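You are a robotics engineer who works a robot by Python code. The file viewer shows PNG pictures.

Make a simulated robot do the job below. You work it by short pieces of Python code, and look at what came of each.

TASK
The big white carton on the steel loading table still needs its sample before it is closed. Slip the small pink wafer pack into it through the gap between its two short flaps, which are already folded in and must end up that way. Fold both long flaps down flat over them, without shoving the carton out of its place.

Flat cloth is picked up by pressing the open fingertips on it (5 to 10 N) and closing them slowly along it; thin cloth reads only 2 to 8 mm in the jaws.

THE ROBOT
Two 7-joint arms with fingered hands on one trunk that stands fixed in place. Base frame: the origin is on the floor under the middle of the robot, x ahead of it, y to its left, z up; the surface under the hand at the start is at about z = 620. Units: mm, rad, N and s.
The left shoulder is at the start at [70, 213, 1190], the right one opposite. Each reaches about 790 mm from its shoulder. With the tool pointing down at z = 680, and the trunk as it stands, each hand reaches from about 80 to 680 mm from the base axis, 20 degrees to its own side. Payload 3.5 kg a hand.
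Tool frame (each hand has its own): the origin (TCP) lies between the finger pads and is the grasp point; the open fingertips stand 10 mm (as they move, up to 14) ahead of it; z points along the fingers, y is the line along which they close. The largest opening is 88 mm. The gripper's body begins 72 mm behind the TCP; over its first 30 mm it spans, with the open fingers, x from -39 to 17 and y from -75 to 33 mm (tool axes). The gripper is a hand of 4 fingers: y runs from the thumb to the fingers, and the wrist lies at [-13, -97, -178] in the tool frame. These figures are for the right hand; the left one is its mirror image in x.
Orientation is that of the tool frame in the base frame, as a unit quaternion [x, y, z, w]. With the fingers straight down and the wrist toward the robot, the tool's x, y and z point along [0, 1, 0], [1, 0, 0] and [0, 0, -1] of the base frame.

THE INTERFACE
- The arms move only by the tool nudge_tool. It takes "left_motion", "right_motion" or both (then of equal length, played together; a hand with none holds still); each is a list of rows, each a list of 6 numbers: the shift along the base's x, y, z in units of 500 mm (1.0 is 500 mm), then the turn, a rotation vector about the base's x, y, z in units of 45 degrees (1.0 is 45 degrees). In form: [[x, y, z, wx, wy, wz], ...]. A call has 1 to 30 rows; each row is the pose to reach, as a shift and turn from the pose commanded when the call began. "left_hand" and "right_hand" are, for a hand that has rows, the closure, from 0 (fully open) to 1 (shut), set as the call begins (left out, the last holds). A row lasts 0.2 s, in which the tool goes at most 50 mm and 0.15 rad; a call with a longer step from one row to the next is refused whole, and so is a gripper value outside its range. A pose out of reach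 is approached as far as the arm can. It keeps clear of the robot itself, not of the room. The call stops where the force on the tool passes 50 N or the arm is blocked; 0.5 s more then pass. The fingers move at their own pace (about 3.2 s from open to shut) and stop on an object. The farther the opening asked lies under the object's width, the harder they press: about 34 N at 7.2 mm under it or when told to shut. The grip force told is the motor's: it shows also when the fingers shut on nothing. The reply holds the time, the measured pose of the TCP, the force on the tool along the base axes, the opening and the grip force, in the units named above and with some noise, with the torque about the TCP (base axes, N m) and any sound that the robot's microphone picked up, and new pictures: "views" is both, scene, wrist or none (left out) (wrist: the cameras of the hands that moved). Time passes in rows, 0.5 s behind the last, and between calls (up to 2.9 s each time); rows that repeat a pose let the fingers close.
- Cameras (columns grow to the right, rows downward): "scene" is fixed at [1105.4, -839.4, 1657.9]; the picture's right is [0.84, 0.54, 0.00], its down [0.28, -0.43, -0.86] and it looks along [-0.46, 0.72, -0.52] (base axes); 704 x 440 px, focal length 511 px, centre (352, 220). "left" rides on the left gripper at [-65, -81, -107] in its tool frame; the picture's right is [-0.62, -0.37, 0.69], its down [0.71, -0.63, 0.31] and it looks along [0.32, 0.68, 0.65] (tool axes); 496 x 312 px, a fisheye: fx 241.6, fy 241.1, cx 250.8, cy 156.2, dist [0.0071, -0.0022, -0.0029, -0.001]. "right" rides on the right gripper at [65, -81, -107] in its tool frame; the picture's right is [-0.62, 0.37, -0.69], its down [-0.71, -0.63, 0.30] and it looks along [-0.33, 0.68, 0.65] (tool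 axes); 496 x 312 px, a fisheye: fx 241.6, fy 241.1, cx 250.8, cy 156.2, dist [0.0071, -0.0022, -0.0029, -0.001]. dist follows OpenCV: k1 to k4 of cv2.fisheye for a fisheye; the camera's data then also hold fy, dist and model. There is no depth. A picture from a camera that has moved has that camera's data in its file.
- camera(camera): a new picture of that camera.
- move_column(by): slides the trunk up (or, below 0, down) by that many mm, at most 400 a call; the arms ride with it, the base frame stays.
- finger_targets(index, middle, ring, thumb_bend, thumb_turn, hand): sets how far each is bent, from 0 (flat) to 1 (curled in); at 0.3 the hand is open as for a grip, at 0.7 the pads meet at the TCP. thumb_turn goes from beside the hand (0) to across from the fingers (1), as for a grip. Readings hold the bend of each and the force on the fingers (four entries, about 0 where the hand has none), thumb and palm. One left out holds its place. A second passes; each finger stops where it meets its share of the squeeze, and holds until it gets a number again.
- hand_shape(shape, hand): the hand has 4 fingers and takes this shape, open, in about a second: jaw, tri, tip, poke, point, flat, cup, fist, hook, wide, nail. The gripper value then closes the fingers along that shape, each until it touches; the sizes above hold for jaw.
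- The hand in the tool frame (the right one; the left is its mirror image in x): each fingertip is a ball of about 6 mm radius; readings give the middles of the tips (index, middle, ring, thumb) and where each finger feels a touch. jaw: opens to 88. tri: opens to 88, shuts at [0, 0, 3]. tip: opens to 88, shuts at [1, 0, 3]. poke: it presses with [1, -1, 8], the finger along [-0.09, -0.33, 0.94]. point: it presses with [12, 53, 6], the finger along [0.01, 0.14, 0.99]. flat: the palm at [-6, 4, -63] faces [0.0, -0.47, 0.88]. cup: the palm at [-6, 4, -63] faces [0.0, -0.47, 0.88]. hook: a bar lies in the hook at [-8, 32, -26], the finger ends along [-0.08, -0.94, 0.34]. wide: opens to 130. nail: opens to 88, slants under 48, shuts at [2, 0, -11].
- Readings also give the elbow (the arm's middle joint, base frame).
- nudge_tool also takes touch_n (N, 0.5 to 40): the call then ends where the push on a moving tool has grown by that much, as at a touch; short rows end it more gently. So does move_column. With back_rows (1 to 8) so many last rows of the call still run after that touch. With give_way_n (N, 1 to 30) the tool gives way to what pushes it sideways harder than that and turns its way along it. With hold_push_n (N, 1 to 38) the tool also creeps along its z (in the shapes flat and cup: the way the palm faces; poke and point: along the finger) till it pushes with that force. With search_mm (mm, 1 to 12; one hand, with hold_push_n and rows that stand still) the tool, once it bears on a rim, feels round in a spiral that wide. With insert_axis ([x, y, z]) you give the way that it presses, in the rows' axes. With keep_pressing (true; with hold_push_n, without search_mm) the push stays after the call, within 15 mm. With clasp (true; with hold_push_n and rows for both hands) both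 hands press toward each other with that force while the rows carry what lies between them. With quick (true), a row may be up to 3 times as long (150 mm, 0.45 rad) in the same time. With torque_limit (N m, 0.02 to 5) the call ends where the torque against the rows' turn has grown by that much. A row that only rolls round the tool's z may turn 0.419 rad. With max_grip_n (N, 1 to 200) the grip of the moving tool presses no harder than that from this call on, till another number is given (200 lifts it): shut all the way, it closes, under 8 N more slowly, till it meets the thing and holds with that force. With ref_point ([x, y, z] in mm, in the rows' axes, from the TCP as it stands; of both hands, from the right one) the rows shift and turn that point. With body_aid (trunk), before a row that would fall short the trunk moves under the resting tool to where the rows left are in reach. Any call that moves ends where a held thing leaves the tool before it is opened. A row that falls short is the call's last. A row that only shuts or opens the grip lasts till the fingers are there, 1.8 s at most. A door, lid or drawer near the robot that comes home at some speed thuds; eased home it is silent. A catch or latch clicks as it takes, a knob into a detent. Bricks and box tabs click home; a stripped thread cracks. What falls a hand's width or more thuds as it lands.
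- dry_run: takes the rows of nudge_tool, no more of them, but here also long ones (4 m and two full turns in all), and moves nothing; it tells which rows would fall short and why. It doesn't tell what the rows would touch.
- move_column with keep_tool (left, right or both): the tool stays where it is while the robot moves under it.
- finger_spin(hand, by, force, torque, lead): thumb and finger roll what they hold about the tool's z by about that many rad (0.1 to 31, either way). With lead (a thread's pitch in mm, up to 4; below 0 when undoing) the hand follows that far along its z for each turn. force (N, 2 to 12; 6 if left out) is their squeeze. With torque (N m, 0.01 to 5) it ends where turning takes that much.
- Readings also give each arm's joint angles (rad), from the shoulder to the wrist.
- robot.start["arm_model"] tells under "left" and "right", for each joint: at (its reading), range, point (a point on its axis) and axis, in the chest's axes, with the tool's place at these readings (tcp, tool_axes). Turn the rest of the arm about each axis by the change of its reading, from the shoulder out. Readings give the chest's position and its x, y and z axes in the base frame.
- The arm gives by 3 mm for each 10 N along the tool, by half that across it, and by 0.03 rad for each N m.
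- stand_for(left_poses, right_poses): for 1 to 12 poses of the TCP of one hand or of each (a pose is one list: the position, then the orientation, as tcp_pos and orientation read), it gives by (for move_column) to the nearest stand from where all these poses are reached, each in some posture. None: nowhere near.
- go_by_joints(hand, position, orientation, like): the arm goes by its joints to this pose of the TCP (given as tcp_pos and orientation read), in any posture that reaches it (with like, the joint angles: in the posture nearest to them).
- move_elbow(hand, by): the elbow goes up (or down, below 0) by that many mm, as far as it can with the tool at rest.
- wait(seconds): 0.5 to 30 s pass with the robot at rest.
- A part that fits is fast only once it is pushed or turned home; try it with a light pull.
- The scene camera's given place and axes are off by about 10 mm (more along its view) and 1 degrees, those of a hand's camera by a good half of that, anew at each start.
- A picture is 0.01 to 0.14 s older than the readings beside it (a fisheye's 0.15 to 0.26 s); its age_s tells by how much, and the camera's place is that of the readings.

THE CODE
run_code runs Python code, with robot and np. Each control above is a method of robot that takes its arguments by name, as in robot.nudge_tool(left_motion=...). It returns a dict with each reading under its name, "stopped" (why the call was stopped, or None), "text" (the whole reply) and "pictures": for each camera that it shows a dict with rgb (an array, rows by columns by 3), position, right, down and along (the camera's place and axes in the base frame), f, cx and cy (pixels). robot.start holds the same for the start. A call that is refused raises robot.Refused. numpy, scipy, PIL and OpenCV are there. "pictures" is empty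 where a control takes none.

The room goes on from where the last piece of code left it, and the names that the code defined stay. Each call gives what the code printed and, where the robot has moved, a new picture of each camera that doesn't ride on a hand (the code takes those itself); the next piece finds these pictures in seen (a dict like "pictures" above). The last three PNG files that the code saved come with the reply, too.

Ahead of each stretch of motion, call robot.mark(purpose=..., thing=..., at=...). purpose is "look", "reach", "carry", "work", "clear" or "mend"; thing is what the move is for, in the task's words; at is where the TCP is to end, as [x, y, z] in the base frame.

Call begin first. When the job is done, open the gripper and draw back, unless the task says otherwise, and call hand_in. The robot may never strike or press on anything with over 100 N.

Request:
begin()

```text
The code runs in /workdir/runs/start0.
time: 0.0
left_tcp_pos: [412.7, 382.7, 1274.9]
left_orientation: [0.707, 0.707, -0.001, -0.001]
left_wrist_force: [-1.0, -0.2, -0.7]
left_wrist_torque: [-0.01, 0.0, 0.01]
left_grip_width: 87.8
left_grasp_force: 0.2
left_shape: jaw
left_bend: [0.3, 0.3, 0.3, 0.3, 0.97]
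left_finger forces: [0.1, 0.0, 0.0, 0.0, 0.0, 0.0]
left_fingertips: [[-4.8, 49.3, 3.3], [9.2, 50.3, 2.8], [23.5, 49.8, -0.1], [0.1, -50.0, 1.2]]
left_joint angles: [2.909, -0.161, -1.154, 1.751, -1.157, -0.62, -0.003]
left_elbow: [147.8, 193.1, 1474.3]
right_tcp_pos: [563.7, -76.5, 1289.3]
right_orientation: [0.707, 0.707, -0.001, -0.001]
right_wrist_force: [0.2, -1.1, -0.4]
right_wrist_torque: [0.01, 0.03, -0.01]
right_grip_width: 87.8
right_grasp_force: 0.1
right_shape: jaw
right_bend: [0.3, 0.3, 0.3, 0.3, 0.97]
right_finger forces: [0.0, 0.0, 0.0, 0.1, 0.0, 0.0]
right_fingertips: [[5.6, 49.6, 2.4], [-8.3, 50.4, 3.0], [-22.5, 50.4, 0.3], [-0.3, -49.8, 1.2]]
right_joint angles: [2.644, 0.061, 0.859, 1.155, 1.1, -0.656, -0.471]
right_elbow: [229.1, -207.8, 1443.6]
trunk travel left (down, up): [-753.0, 87.0]
chest position: [3.9, 1.0, 1190.3]
chest axes: [[1.0, -0.0002, -0.0026], [0.0002, 1.0, -0.0007], [0.0026, 0.0007, 1.0]]
at 0 s; pictures: scene
```

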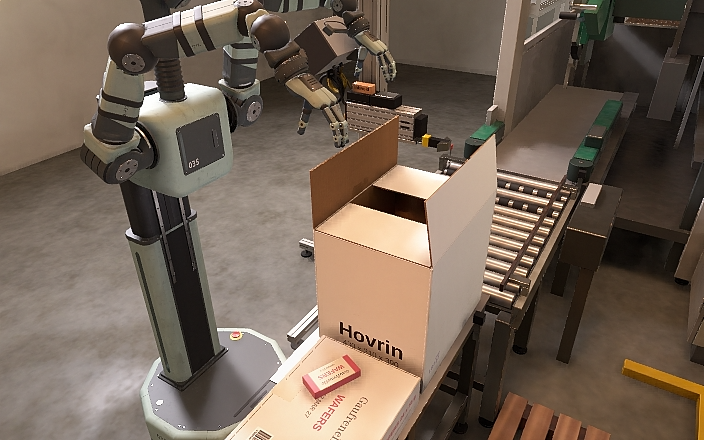

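```python
import numpy as np, cv2
from PIL import Image
print(robot.start.keys())
print(robot.start['arm_model'])
P={}
for c in ['scene','left','right']:
    r=robot.camera(camera=c)
    p=r['pictures'][c]; P[c]=p
    print(c,{k:v for k,v in p.items() if k!='rgb'})
    im=Image.fromarray(p['rgb']); im=im.resize((im.width*2,im.height*2),Image.LANCZOS); im.save(c+'0.png')
```

```text
dict_keys(['stopped', 'text', 'time', 'left_tcp_pos', 'left_orientation', 'left_wrist_force', 'left_wrist_torque', 'left_grip_width', 'left_grasp_force', 'left_shape', 'left_bend', 'left_finger forces', 'left_fingertips', 'left_joint angles', 'left_elbow', 'right_tcp_pos', 'right_orientation', 'right_wrist_force', 'right_wrist_torque', 'right_grip_width', 'right_grasp_force', 'right_shape', 'right_bend', 'right_finger forces', 'right_fingertips', 'right_joint angles', 'right_elbow', 'trunk travel left (down, up)', 'chest position', 'chest axes', 'pictures', 'arm_model'])
{'left': {'at': [2.91016, -0.16109, -1.15384, 1.74987, -1.15785, -0.61994, -0.00384], 'range': [[-1.15192, 2.96706], [-0.40143, 2.56563], [-2.56563, 2.56563], [0.03491, 2.51327], [-1.46608, 1.46608], [-2.00713, 2.00713], [-3.00197, 3.00197]], 'point': [[66.9, 144.5, 0.4], [66.9, 212.0, 0.5], [86.8, 197.8, 85.6], [145.4, 190.6, 285.6], [238.4, 393.8, 286.5], [307.4, 394.0, 265.1], [340.7, 394.0, 221.3]], 'axis': [[0.0, -1.0, -0.0007], [-0.9739, -0.0002, 0.2269], [-0.224, 0.161, -0.9612], [-0.8758, 0.3995, 0.271], [0.2965, 0.0023, 0.955], [0.0025, -1.0, 0.0016], [-0.605, -0.0003, 0.7962]], 'slides': [False, False, False, False, False, False, False], 'tcp': [405.0, 381.4, 87.7], 'tool_axes': [[0.0005, 1.0, 0.0007], [1.0, -0.0005, 0.004], [0.004, 0.0007, -1.0]]}, 'right': {'at': [2.64487, 0.06039, 0.85905, 1.15576, 1.09903, -0.65642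, -0.47176], 'range': [[-1.15192, 2.96706], [-0.40143, 2.56563], [-2.56563, 2.56563], [0.03491, 2.51327], [-1.46608, 1.46608], [-2.00713, 2.00713], [-3.00197, 3.00197]], 'point': [[66.9, -146.3, 0.2], [66.9, -213.8, 0.2], [108.9, -219.2, 78.0], [223.9, -209.9, 251.7], [392.8, -72.4, 302.1], [458.7, -92.5, 280.2], [492.0, -92.5, 236.4]], 'axis': [[0.0, -1.0, -0.0007], [0.8804, 0.0003, -0.4743], [0.4734, -0.0609, 0.8787], [-0.648, 0.6517, 0.3943], [-0.1926, 0.3607, -0.9126], [-0.362, -0.8905, -0.2755], [0.605, 0.0005, -0.7962]], 'slides': [False, False, False, False, False, False, False], 'tcp': [556.3, -79.8, 102.8], 'tool_axes': [[0.0002, 1.0, 0.0007], [1.0, -0.0002, 0.004], [0.004, 0.0007, -1.0]]}}
scene {'position': array([1105.4, -839.4, 1657.9]), 'right': array([0.8402, 0.5423, 0.    ]), 'down': array([ 0.28  , -0.4338, -0.8564]), 'along': array([-0.4644,  0.7196, -0.5163]), 'f': 510.6, 'cx': 352.0, 'cy': 220.0, 'age_s': 0.071}
left {'position': array([ 329.9,  319.6, 1381.7]), 'right': array([-0.369 , -0.6206, -0.6919]), 'down': array([-0.6303,  0.7141, -0.3045]), 'along': array([ 0.683 ,  0.3237, -0.6547]), 'f': 241.6, 'cx': 250.8, 'cy': 156.2, 'fy': 241.1, 'dist': array([ 0.0071, -0.0022, -0.0029, -0.001 ]), 'model': 'fisheye', 'age_s': 0.179}
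right {'position': array([ 482.6,  -14.2, 1396.4]), 'right': array([ 0.3707, -0.6186,  0.6927]), 'down': array([-0.6309, -0.7151, -0.301 ]), 'along': array([ 0.6816, -0.3254, -0.6553]), 'f': 241.6, 'cx': 250.8, 'cy': 156.2, 'fy': 241.1, 'dist': array([ 0.0071, -0.0022, -0.0029, -0.001 ]), 'model': 'fisheye', 'age_s': 0.252}
at 0 s; pictures: scene0.png, left0.png, right0.png
```

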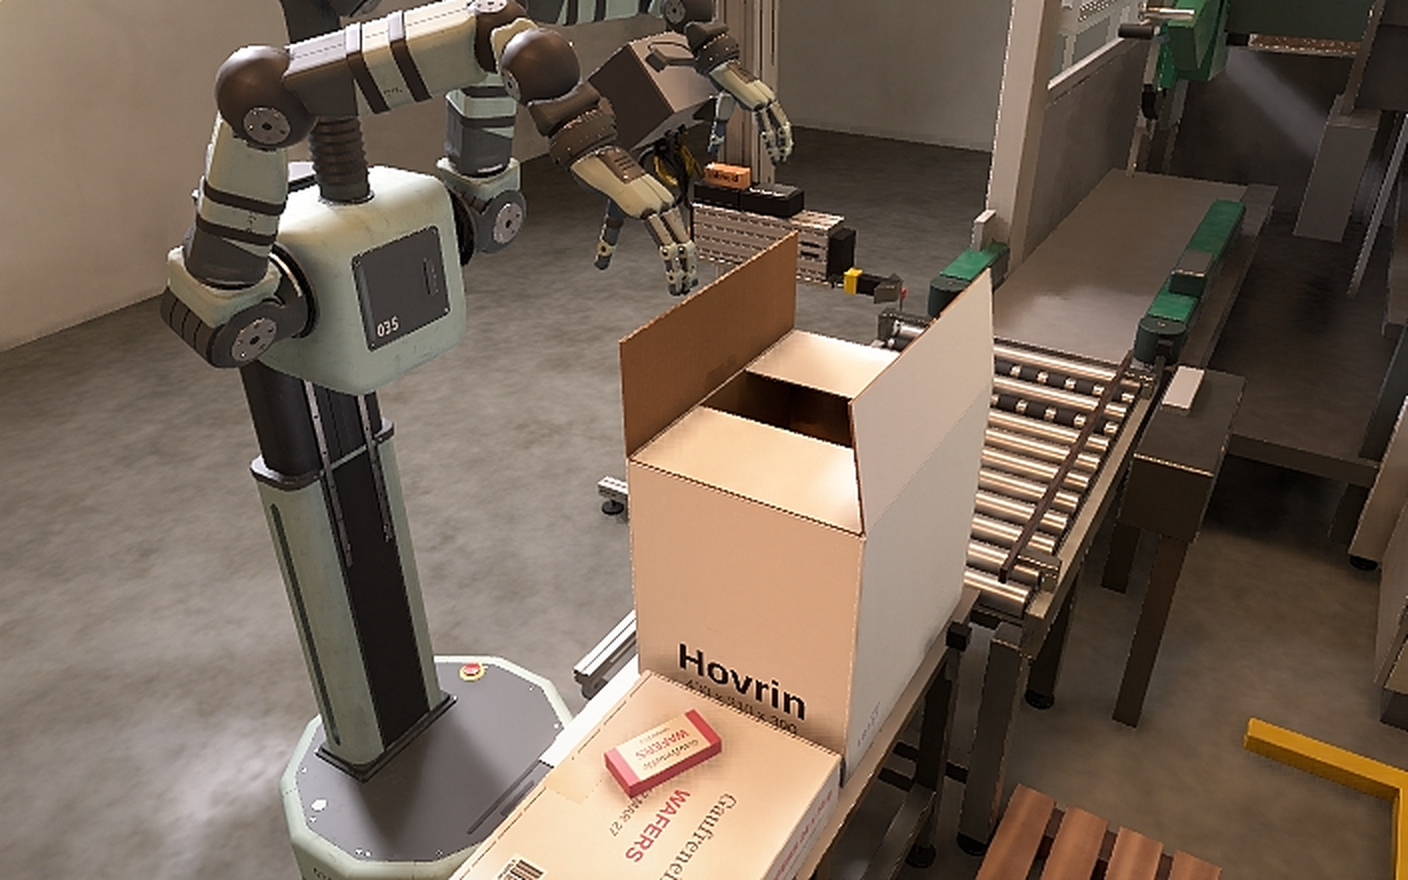

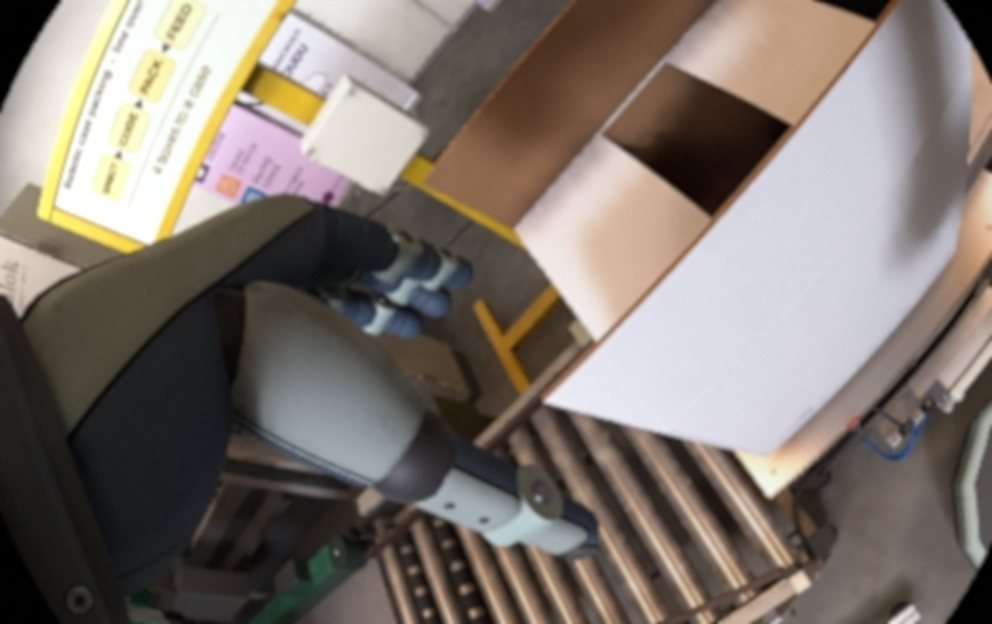

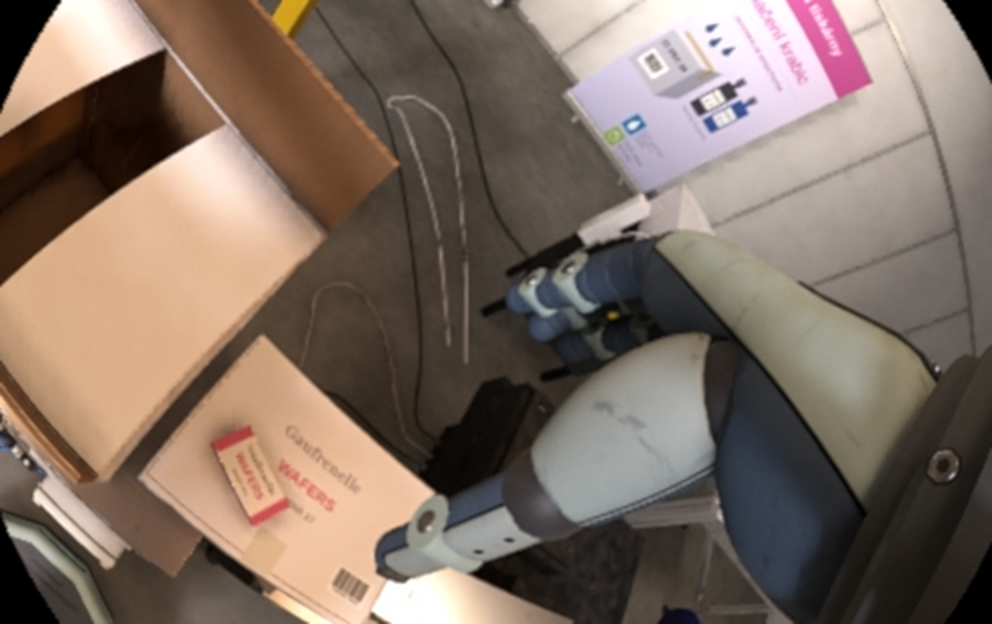

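```python
def ray(p,u,v):
    if p.get('model')=='fisheye':
        K=np.array([[p['f'],0,p['cx']],[0,p['fy'],p['cy']],[0,0,1.]])
        x=(u-p['cx'])/p['f']; y=(v-p['cy'])/p['fy']; td=np.hypot(x,y); th=td; k=p['dist']
        for _ in range(20):
            th=td/(1+k[0]*th**2+k[1]*th**4+k[2]*th**6+k[3]*th**8)
        s=np.sin(th)/max(td,1e-9); d=np.array([x*s,y*s,np.cos(th)])
    else:
        d=np.array([(u-p['cx'])/p['f'],(v-p['cy'])/p['f'],1.])
    d=d[0]*np.array(p['right'])+d[1]*np.array(p['down'])+d[2]*np.array(p['along'])
    return np.array(p['position'],float),d/np.linalg.norm(d)
def proj(p,X):
    d=np.array(X,float)-p['position']; c=np.array([d@p['right'],d@p['down'],d@p['along']])
    if p.get('model')=='fisheye':
        r=np.hypot(c[0],c[1]); th=np.arctan2(r,c[2]); k=p['dist']
        td=th*(1+k[0]*th**2+k[1]*th**4+k[2]*th**6+k[3]*th**8)
        return np.array([p['cx']+p['f']*td*c[0]/r,p['cy']+p['fy']*td*c[1]/r])
    return np.array([p['cx']+p['f']*c[0]/c[2],p['cy']+p['f']*c[1]/c[2]])
def tri(*rs):
    A=np.zeros((3,3));b=np.zeros(3)
    for o,d in rs:
        M=np.eye(3)-np.outer(d,d);A+=M;b+=M@o
    X=np.linalg.solve(A,b)
    return X,[round(float(np.linalg.norm(np.cross(X-o,d))),1) for o,d in rs]
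def onz(p,u,v,z):
    o,d=ray(p,u,v); return o+d*(z-o[2])/d[2]
from PIL import ImageDraw
def crop(p,box,s,name,pts=None,step=10):
    im=Image.fromarray(p['rgb']).crop(box); im=im.resize((im.width*s,im.height*s),Image.BICUBIC)
    d=ImageDraw.Draw(im)
    for u in range((box[0]//step+1)*step,box[2],step):
        x=(u-box[0]+.5)*s; d.line([x,0,x,8],fill='cyan'); 
        if u%(2*step)==0:d.text((x-8,10),str(u),fill='cyan')
    for v in range((box[1]//step+1)*step,box[3],step):
        y=(v-box[1]+.5)*s; d.line([0,y,8,y],fill='cyan'); 
        if v%(2*step)==0:d.text((10,y-5),str(v),fill='cyan')
    if pts is not None:
        for X in pts:
            u,v=proj(p,X) if len(X)==3 else X
            x=(u-box[0]+.5)*s;y=(v-box[1]+.5)*s; d.ellipse([x-3,y-3,x+3,y+3],outline='lime')
    im.save(name)
crop(P['scene'],(290,100,520,290),5,'a.png')
crop(P['scene'],(280,310,440,440),7,'b.png')
crop(P['right'],(0,0,260,312),4,'c.png')
```

```text
at 0 s; pictures: a.png, b.png, c.png
```

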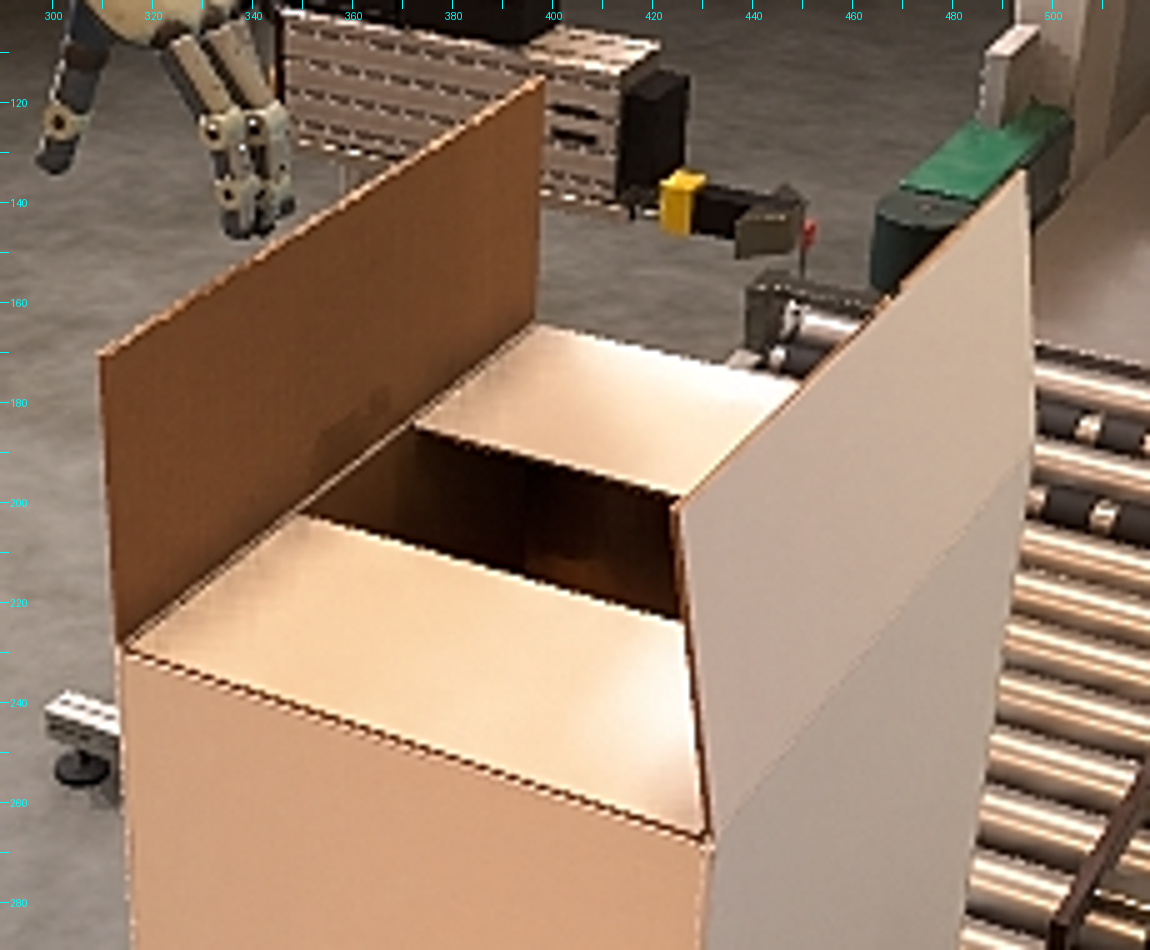

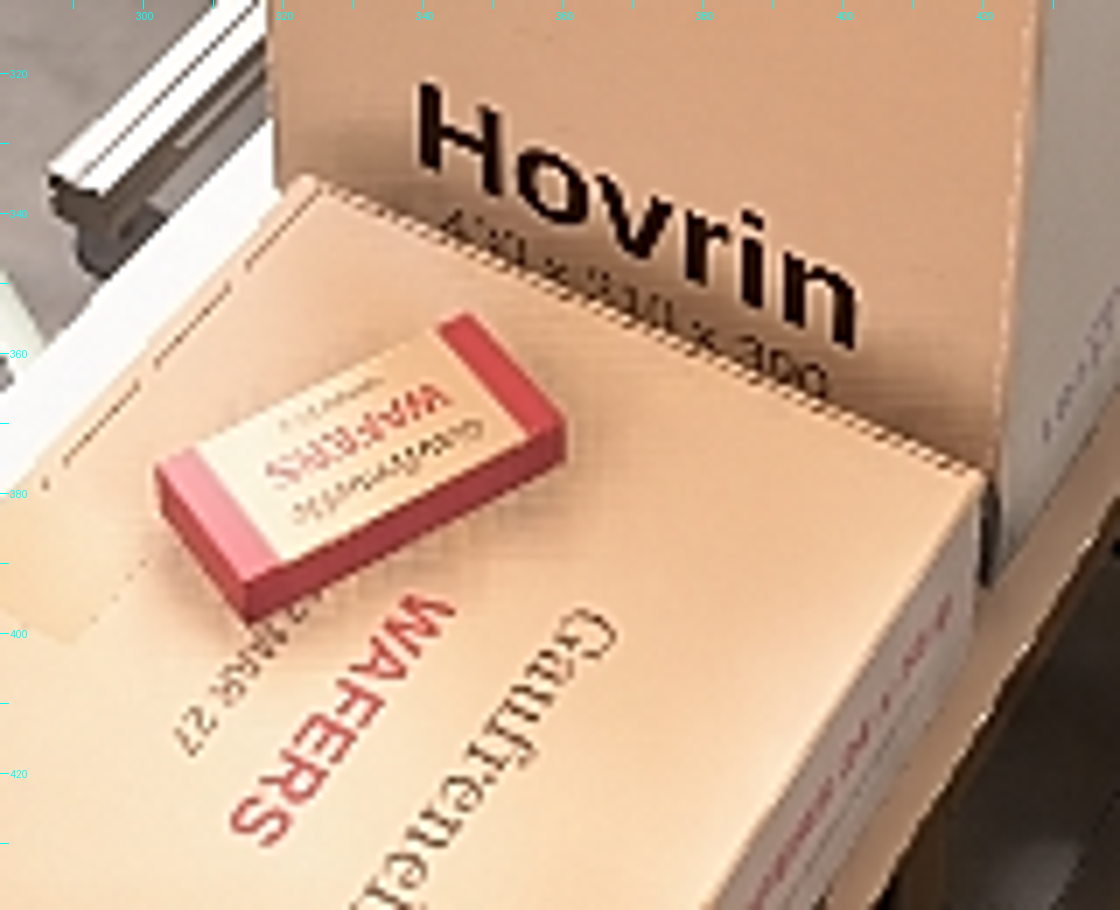

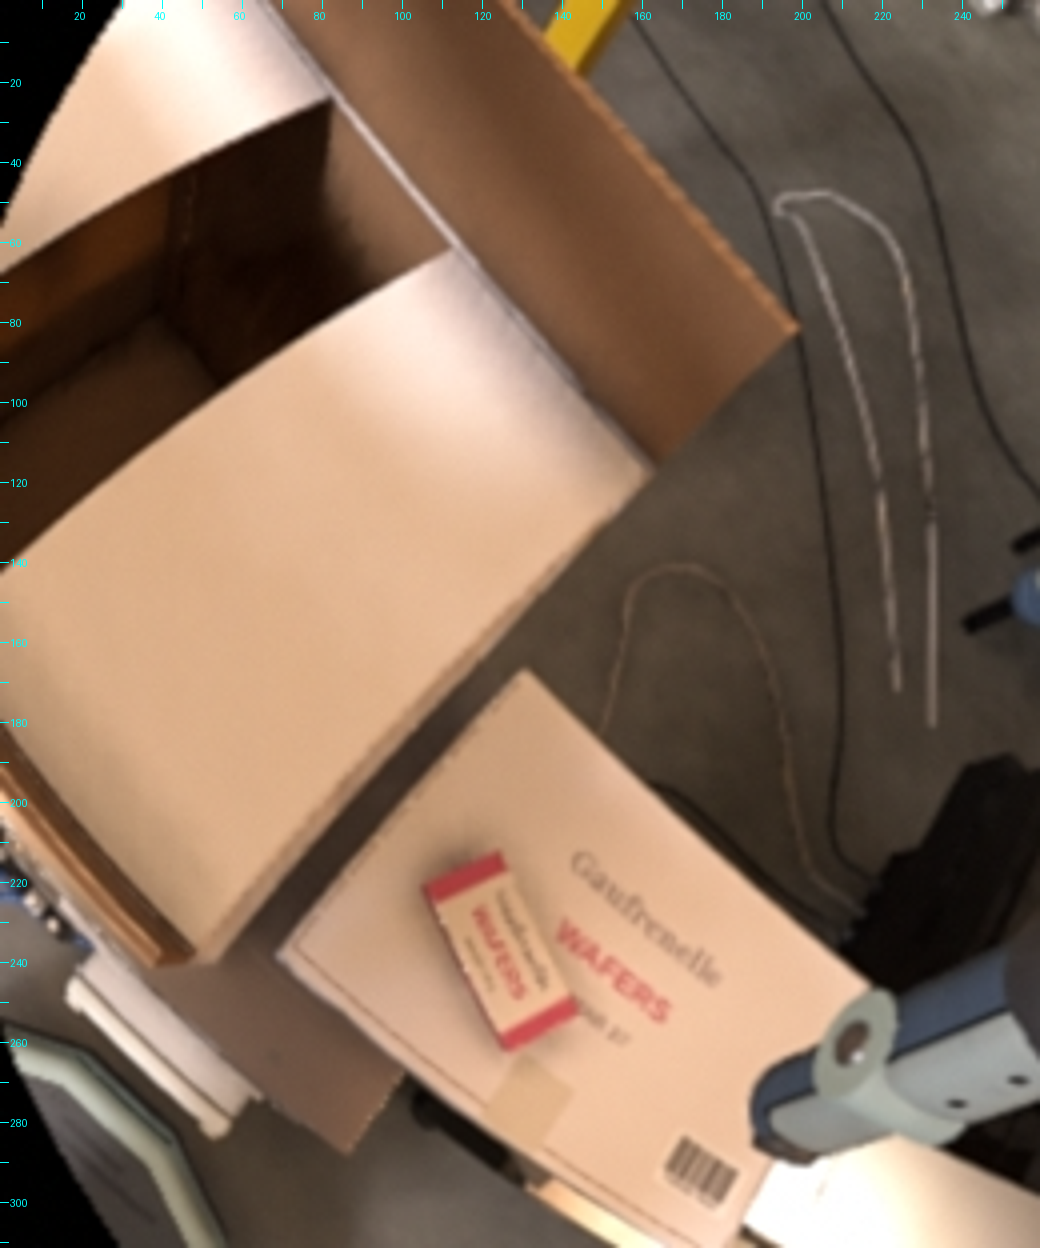

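```python
S,L,R=P['scene'],P['left'],P['right']
def A(x,y): return (290+x/5-.5,100+y/5-.5)
def B(x,y): return (280+x/7-.5,310+y/7-.5)
def C(x,y): return (x/4-.5,y/4-.5)
def D(x,y): return (x/2-.5,y/2-.5)
obs={
'nearflap_tip_R':dict(S=A(100,355),R=C(160,966)),
'nearflap_tip_L':dict(S=A(544,77),L=D(545,402)),
'farflap_tip_R':dict(S=A(676,505),R=C(799,327)),
'farflap_tip_L':dict(S=A(1023,171),L=D(427,183)),
'top_near_R':dict(S=A(120,650),R=C(205,962)),
'top_far_R':dict(S=A(711,840),R=C(657,468)),
'gap_far_R':dict(R=C(453,247),L=D(668,62)),
'gap_far_L':dict(R=C(331,97),L=D(603,134)),
'pack1':dict(S=B(156,468),R=C(507,1052)),
'pack2':dict(S=B(467,311),R=C(422,888)),
'pack3':dict(S=B(566,419),R=C(498,853)),
'pack4':dict(S=B(246,582),R=C(580,1012)),
'box_far':dict(S=B(985,474),R=C(525,668)),
'box_near':dict(S=B(303,175),R=C(276,957)),
}
cams=dict(S=S,L=L,R=R)
T={}
for k,o in obs.items():
    X,e=tri(*[ray(cams[c],*uv) for c,uv in o.items()]); T[k]=X; print(k,X.round(1),e)
crop(L,(190,0,496,260),4,'a.png')
from scipy.spatial.transform import Rotation as Rot
st=robot.start
tips=[]
for h in ['left','right']:
    Rm=Rot.from_quat(st[h+'_orientation']).as_matrix()
    tips+= [np.array(st[h+'_tcp_pos'])+Rm@np.array(t) for t in st[h+'_fingertips']]
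crop(S,(280,30,420,160),8,'b.png',tips)
```

```text
nearflap_tip_R [ 460.8   -5.  1155.9] [7.3, 7.3]
nearflap_tip_L [ 462.6  417.9 1170.8] [12.9, 12.9]
farflap_tip_R [ 741.9   -1.3 1163. ] [3.5, 3.5]
farflap_tip_L [ 738.7  417.  1170.7] [7.3, 7.3]
top_near_R [ 465.2   -7.7 1000.8] [6.2, 6.2]
top_far_R [ 771.3   -1.2 1007.3] [3.5, 3.5]
gap_far_R [ 761.4  152.2 1025. ] [5.0, 5.0]
gap_far_L [ 763.6  267.9 1023.7] [6.5, 6.5]
pack1 [ 549.8 -192.7  716.2] [2.8, 2.8]
pack2 [600.  -78.2 719.5] [2.4, 2.4]
pack3 [ 656.3 -103.3  721.2] [1.8, 1.8]
pack4 [ 606.  -218.   720.9] [2.4, 2.4]
box_far [780.9 -31.1 702.5] [1.9, 1.9]
box_near [495.5 -32.5 693.5] [3.0, 3.0]
at 0 s; pictures: a.png, b.png
```

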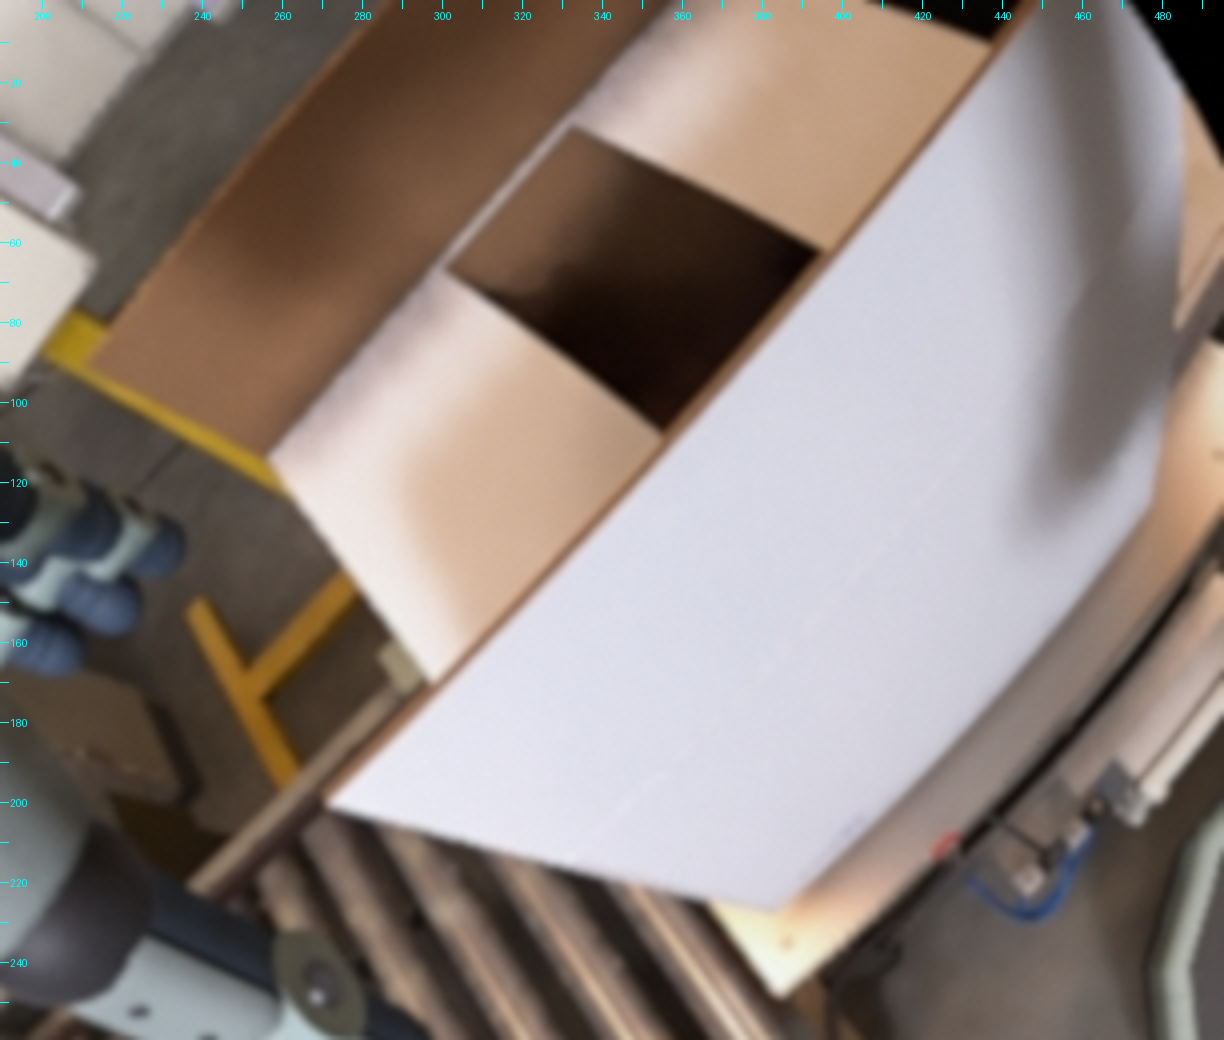

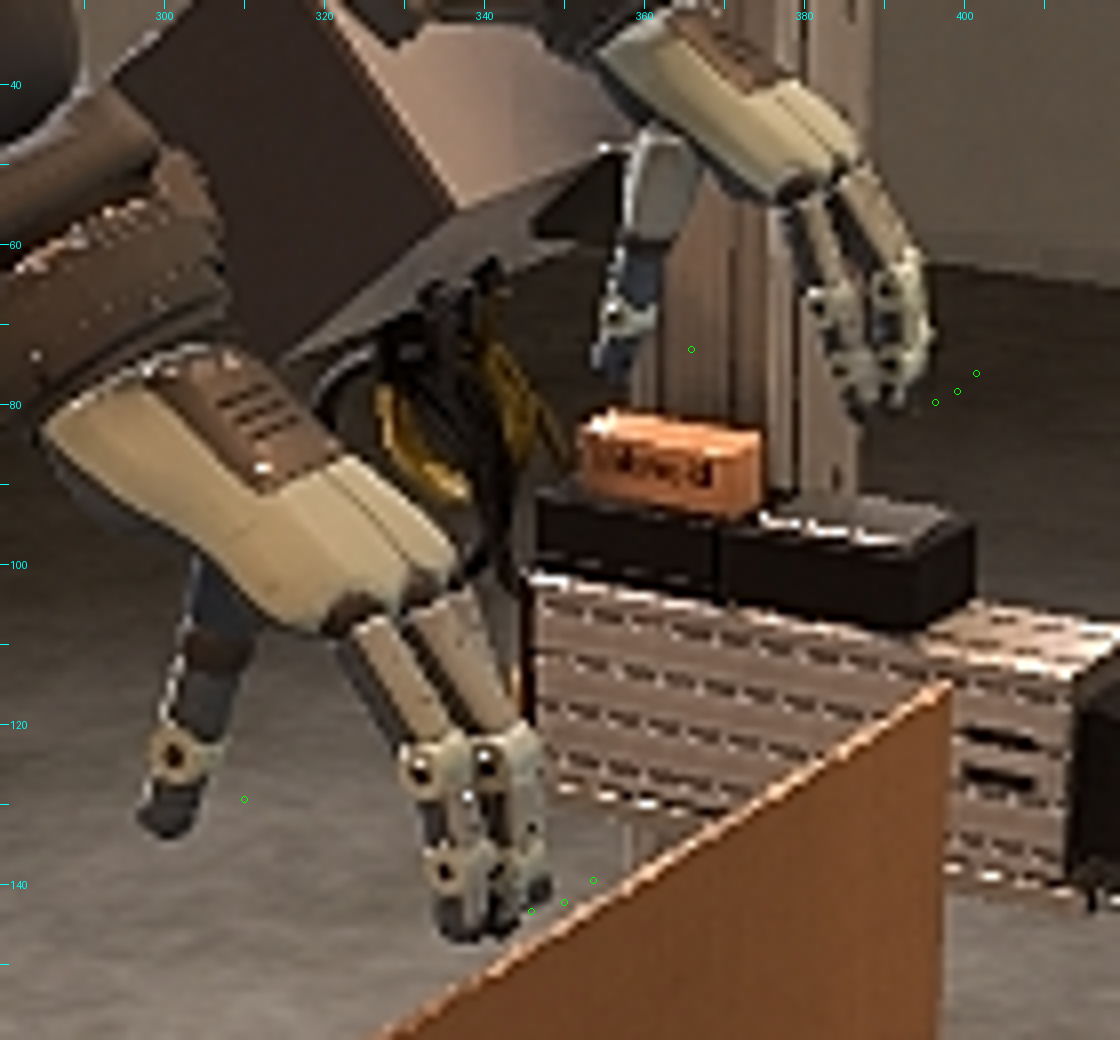

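```python
from scipy.optimize import least_squares
def adj(p,x):
    q=dict(p); Rm=Rot.from_rotvec(x[3:6]).as_matrix()
    q['position']=np.array(p['position'])+x[:3]
    for k in ['right','down','along']: q[k]=Rm@np.array(p[k])
    return q
def E(x,y): return (280+x/8-.5,30+y/8-.5)
def F(x,y): return (190+x/4-.5,y/4-.5)
tipobs=[(tips[7],E(165,815)),(tips[6],E(461,921)),(tips[5],E(497,914)),(tips[4],E(532,888)),(tips[3],E(612,364)),(tips[0],E(860,406)),(tips[1],E(884,396))]
def model(m):
    cx,cy,yaw,zt,W,Ln,fl,a1,a2,g1,g2,px,py,pz,pyaw,pl,pw,ph,zb=m
    Rz=Rot.from_euler('z',yaw).as_matrix(); c=np.array([cx,cy,zt])
    f=lambda *v: c+Rz@np.array(v)
    M={}
    for s,n in [(-1,'R'),(1,'L')]:
        M['nearflap_tip_'+n]=f(-W/2+fl*np.sin(a1),s*(Ln/2-2),fl*np.cos(a1))
        M['farflap_tip_'+n]=f(W/2-fl*np.sin(a2),s*(Ln/2-2),fl*np.cos(a2))
        M['top_near_'+n]=f(-W/2,s*Ln/2,0);M['top_far_'+n]=f(W/2,s*Ln/2,0)
        M['bot_near_'+n]=f(-W/2,s*Ln/2,zb-zt);M['bot_far_'+n]=f(W/2,s*Ln/2,zb-zt)
        g=g1 if s<0 else g2
        M['gap_far_'+n]=f(W/2-5,s*(Ln/2-fl*np.cos(g)),fl*np.sin(g))
        M['gap_near_'+n]=f(-W/2+5,s*(Ln/2-fl*np.cos(g)),fl*np.sin(g))
    Rp=Rot.from_euler('z',pyaw).as_matrix(); pc=np.array([px,py,pz])
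    for n,(a,b) in {'1':(-1,-1),'2':(-1,1),'3':(1,1),'4':(1,-1)}.items():
        M['pack'+n]=pc+Rp@np.array([a*pw/2,b*pl/2,0]); M['packb'+n]=pc+Rp@np.array([a*pw/2,b*pl/2,-ph])
    return M
obs2={k:dict(v) for k,v in obs.items() if not k.startswith('box')}
obs2['nearflap_tip_L']['L']=F(322,800); obs2['farflap_tip_L']['L']=F(88,364)
obs2['top_far_L']=dict(L=F(266,456),S=A(1033,455)); obs2['top_near_L']=dict(S=A(537,321),L=F(560,858))
obs2['gap_near_R']=dict(S=A(300,514)); obs2['gap_near_L']=dict(S=A(414,425))
obs2['bot_near_L']=dict(L=F(778,912)); obs2['bot_far_R']=dict(S=B(992,585)); obs2['bot_near_R']=dict(L=F(1150,512))
obs2['packb4']=dict(S=B(249,624)); obs2['packb3']=dict(S=B(566,460)); obs2['packb1']=dict(S=B(160,508))
m0=np.array([615,210,0,1010,310,430,155,0,.2,0,0,600,-148,720,-.41,125,62,20,620.])
def res(x):
    cs=dict(S=adj(S,x[:6]),L=adj(L,x[6:12]),R=adj(R,x[12:18])); m=x[18:37]; M=model(m)
    M['box_far']=x[37:40];M['box_near']=x[40:43]
    r=[]
    for k,o in list(obs2.items())+[(k,obs[k]) for k in ['box_far','box_near']]:
        for c,uv in o.items(): r+=list((proj(cs[c],M[k])-uv)/.8)
    for X,uv in tipobs: r+=list((proj(cs['S'],X)-uv)/.8)
    r+=list(x[:3]/10)+list(x[3:6]/.017)+list(x[6:9]/5)+list(x[9:12]/.01)+list(x[12:15]/5)+list(x[15:18]/.01)
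    r+=[(m[4]-310)/5,(m[5]-430)/5,(m[18]-620)/5,(x[39]-x[42])/1,(x[39]-(m[13]-m[17]))/1]
    return np.array(r)
x0=np.r_[np.zeros(18),m0,T['box_far'],T['box_near']]
sol=least_squares(res,x0,loss='soft_l1',x_scale='jac'); x=sol.x
sd=np.sqrt(np.diag(np.linalg.inv(sol.jac.T@sol.jac)))
np.set_printoptions(suppress=True,precision=3,linewidth=150)
print(x[:18].reshape(3,6))
for n,v,s in zip('cx,cy,yaw,zt,W,Ln,fl,a1,a2,g1,g2,px,py,pz,pyaw,pl,pw,ph,zb'.split(','),x[18:37],sd[18:37]): print(n,round(v,3),round(s,3))
print(x[37:], np.abs(res(x)).max(), np.sqrt((res(x)**2).mean()))
xS=x[:6].copy(); xcal=x.copy(); M0=model(x[18:37])
for k,v in M0.items(): print(k,v.round(0))
crop(adj(S,xS),(280,100,520,420),4,'a.png',list(M0.values()))
```

```text
[[  0.671   3.211  -4.908  -0.002   0.014  -0.021]
 [ -0.659  -2.351 -10.74   -0.002   0.002   0.013]
 [  2.639   1.827   0.293   0.     -0.004  -0.013]]
cx 627.54 2.487
cy 213.441 3.413
yaw -0.003 0.005
zt 1008.061 2.323
W 306.9 2.061
Ln 429.793 2.596
fl 155.711 1.236
a1 -0.015 0.01
a2 0.174 0.011
g1 0.005 0.012
g2 0.008 0.013
px 607.393 3.744
py -144.189 4.192
pz 728.342 4.522
pyaw -0.432 0.011
pl 124.048 1.508
pw 60.203 1.535
ph 20.243 2.01
zb 618.212 4.225
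[786.238 -31.65  707.904 503.731 -29.432 707.687] 3.134770935742779 0.6634991153637889
nearflap_tip_R [ 471.    1. 1164.]
farflap_tip_R [ 753.    0. 1161.]
top_near_R [ 473.   -1. 1008.]
top_far_R [ 780.   -2. 1008.]
bot_near_R [473.  -1. 618.]
bot_far_R [780.  -2. 618.]
gap_far_R [ 776.  154. 1009.]
gap_near_R [ 479.  155. 1009.]
nearflap_tip_L [ 472.  427. 1164.]
farflap_tip_L [ 755.  426. 1161.]
top_near_L [ 475.  429. 1008.]
top_far_L [ 782.  428. 1008.]
bot_near_L [475. 429. 618.]
bot_far_L [782. 428. 618.]
gap_far_L [ 776.  272. 1009.]
gap_near_L [ 479.  273. 1009.]
pack1 [ 554. -188.  728.]
packb1 [ 554. -188.  708.]
pack2 [606. -75. 728.]
packb2 [606. -75. 708.]
pack3 [ 661. -100.  728.]
packb3 [ 661. -100.  708.]
pack4 [ 609. -213.  728.]
packb4 [ 609. -213.  708.]
at 0 s; pictures: a.png
```

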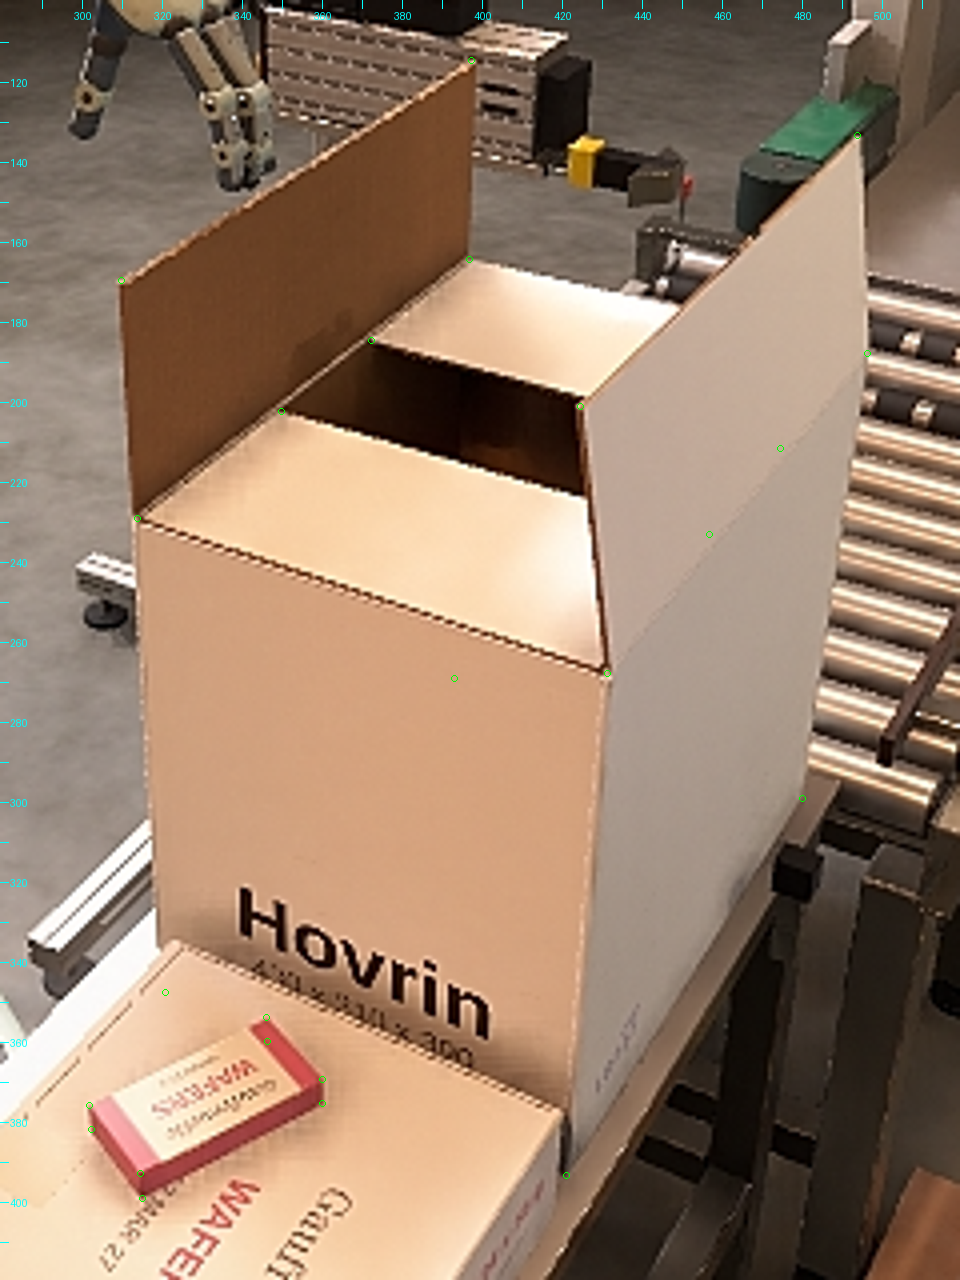

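```python
Sc=adj(S,xS); Rc=adj(R,xcal[12:18]); Lc=adj(L,xcal[6:12])
o,d=ray(Rc,*C(165,305)); print('inner corner',o+d*(425-o[1])/d[1])
AM=st['arm_model']
def fk(h,q,chest=None,axes=None):
    m=AM[h]; chest=np.array(st['chest position'] if chest is None else chest); Ax=np.array(st['chest axes'] if axes is None else axes).T
    Rm=np.eye(3); t=np.zeros(3); pts=[]
    for i in range(7):
        p=np.array(m['point'][i]); a=np.array(m['axis'][i]); a=a/np.linalg.norm(a)
        pts.append(Rm@p+t)
        th=q[i]-m['at'][i]; K=np.array([[0,-a[2],a[1]],[a[2],0,-a[0]],[-a[1],a[0],0]])
        Ri=np.eye(3)+np.sin(th)*K+(1-np.cos(th))*K@K
        t=t+Rm@(p-Ri@p); Rm=Rm@Ri
    tcp=Rm@np.array(m['tcp'])+t; Rt=Rm@np.array(m['tool_axes']).T
    return chest+Ax@tcp,Ax@Rt,np.array([chest+Ax@p for p in pts])
allp=[]
for h in ['left','right']:
    a,b,c=fk(h,st[h+'_joint angles']); print(a,st[h+'_tcp_pos']); print(c); allp+=list(c)
crop(Sc,(70,0,420,200),4,'a.png',allp+[L['position'],R['position']])
g=dict(R); g['rgb']=(255*(R['rgb']/255.)**.45).astype(np.uint8); crop(g,(0,0,140,160),6,'b.png')
```

```text
inner corner [784.845 425.    630.505]
[ 409.131  382.487 1275.979] [412.7, 382.7, 1274.9]
[[  70.83   145.487 1190.425]
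 [  70.844  212.987 1190.478]
 [  91.061  198.85  1275.514]
 [ 150.408  191.799 1475.3  ]
 [ 243.353  395.027 1475.457]
 [ 312.263  395.27  1453.768]
 [ 345.376  395.241 1409.826]]
[ 560.697  -79.279 1291.563] [563.7, -76.5, 1289.3]
[[  70.771 -145.313 1190.428]
 [  70.758 -212.813 1190.476]
 [ 113.025 -218.221 1268.131]
 [ 228.633 -208.95  1441.429]
 [ 397.798  -71.606 1491.368]
 [ 463.59   -91.817 1469.246]
 [ 496.761  -91.879 1425.348]]
at 0 s; pictures: a.png, b.png
```

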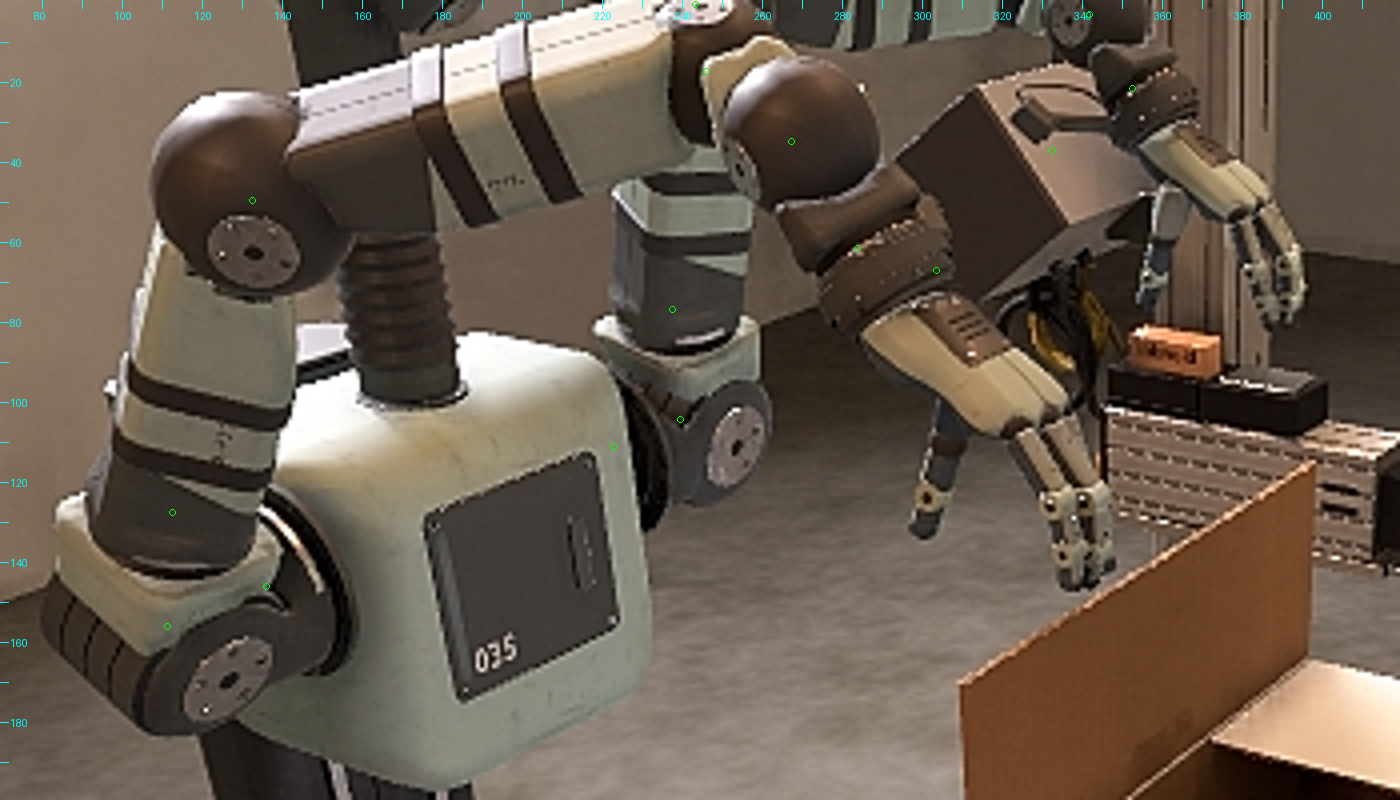

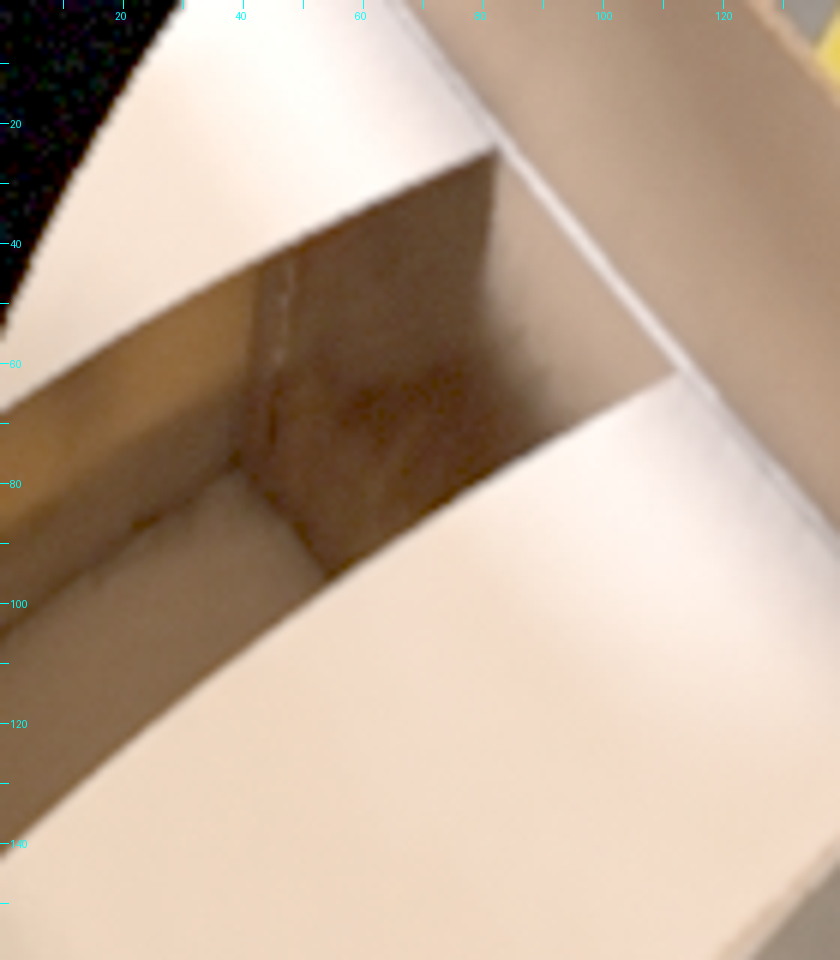

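```python
from scipy.optimize import minimize
def boxd(Pn,c,Rm,hs):
    q=np.abs((Pn-c)@Rm)-hs
    return np.linalg.norm(np.maximum(q,0),axis=1)+np.minimum(q.max(1),0)
XN,XF,ZT,YC=474.,781.,1009.,213.5
def obst(a1=-0.015,a2=0.174):
    O={}
    O['near']=(np.array([XN+78*np.sin(a1),YC,ZT+78*np.cos(a1)]),Rot.from_euler('y',a1).as_matrix(),np.array([2,215,78]))
    O['far']=(np.array([XF-78*np.sin(a2),YC,ZT+78*np.cos(a2)]),Rot.from_euler('y',-a2).as_matrix(),np.array([2,215,78]))
    I=np.eye(3)
    O['sR']=(np.array([627.5,77,ZT-2]),I,np.array([153,78,2])); O['sL']=(np.array([627.5,350,ZT-2]),I,np.array([153,78,2]))
    O['wN']=(np.array([XN,YC,814]),I,np.array([2,215,195])); O['wF']=(np.array([XF,YC,814]),I,np.array([2,215,195]))
    O['wR']=(np.array([627.5,0,814]),I,np.array([155,2,195])); O['wL']=(np.array([627.5,427,814]),I,np.array([155,2,195]))
    return O
def handsph(h,op=70):
    s=1 if h=='right' else -1
    H=[]
    for xx in (5,-9,-23):
        H+=[(xx,op/2+6,2,7),(xx*1.15,op/2+11,-20,9),(xx*1.2,42,-45,10),(xx*1.2,22,-72,12)]
    H+=[(0,-op/2-6,1,7),(0,-op/2-6,-22,10),(0,-42,-50,14),(0,-42,-80,22),(-10,-5,-85,30),(-10,-35,-105,32),(-13,-65,-135,42),(65,-81,-107,12),(72,-96,-122,22),(40,-85,-135,18)]
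    H=np.array(H,float); H[:,0]*=s; return H
def armsph(pts):
    out=[]
    for a,b,r in [(1,3,50),(3,4,47),(4,5,42)]:
        for t in np.linspace(0,1,8 if a<4 else 3): out.append(np.r_[pts[a]*(1-t)+pts[b]*t,r])
    return np.array(out)
def clear(h,q,dz,O,H=None,extra=None):
    ch=np.array(st['chest position'])+[0,0,dz]
    p,Rm,pts=fk(h,q,ch); H=handsph(h) if H is None else H
    if extra is not None: H=np.vstack([H,extra])
    Sp=np.vstack([armsph(pts),np.c_[H[:,:3]@Rm.T+p,H[:,3]]])
    return np.array([boxd(Sp[:,:3],*o)-Sp[:,3] for o in O.values()]),p,Rm,pts
packpts=np.array([(a-5,b,c,0) for a in np.linspace(-62,62,9) for b in (-30,30) for c in (-8,12)],float)
O=obst(); rng=np.array(AM['right']['range'])
def search(dz,seed,cl=18):
    rs=np.random.RandomState(seed); q0=np.array(st['right_joint angles'])+rs.randn(7)*.5
    def con(q):
        d,p,Rm,pts=clear('right',q,dz,O,extra=packpts)
        W=packpts[:,:3]@Rm.T+p
        return np.r_[d.min(0)-cl,W[:,1]-155-cl,272-cl-W[:,1],W[:,0]-479-cl]/50
    s=minimize(lambda q:fk('right',q)[0][2]/100,np.clip(q0,rng[:,0]+.2,rng[:,1]-.2),constraints=dict(type='ineq',fun=con),bounds=[(a+.2,b-.15) for a,b in rng],method='SLSQP',options=dict(maxiter=80))
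    return s,con(s.x).min()
for seed in range(10):
    s,c=search(85,seed,15)
    if c>-.03:
        d,p,Rm,pts=clear('right',s.x,85,O)
        print(seed,s.x.round(2),p.round(0),'x',Rm[:,0].round(2),'y',Rm[:,1].round(2),'z',Rm[:,2].round(2),'elb',pts[3].round(0))
```

```text
1 [ 1.16 -0.2   2.38  0.52  1.12 -0.12  1.5 ] [ 568.  210. 1043.] x [ 0.37 -0.37 -0.85] y [-0.76  0.41 -0.51] z [ 0.53  0.84 -0.12] elb [ 341. -134. 1182.]
4 [ 1.45 -0.2   1.58  0.63  0.67 -0.11 -0.21] [ 604.  215. 1048.] x [0.34 0.57 0.75] y [ 0.91 -0.   -0.41] z [-0.24  0.82 -0.52] elb [ 352. -125. 1240.]
6 [ 1.4  -0.2   0.56  0.59 -0.68 -0.27  0.25] [ 572.  211. 1030.] x [-0.25  0.33  0.91] y [0.9  0.43 0.1 ] z [-0.36  0.84 -0.4 ] elb [ 348. -139. 1202.]
at 0 s; pictures: none, as the robot has not moved
```

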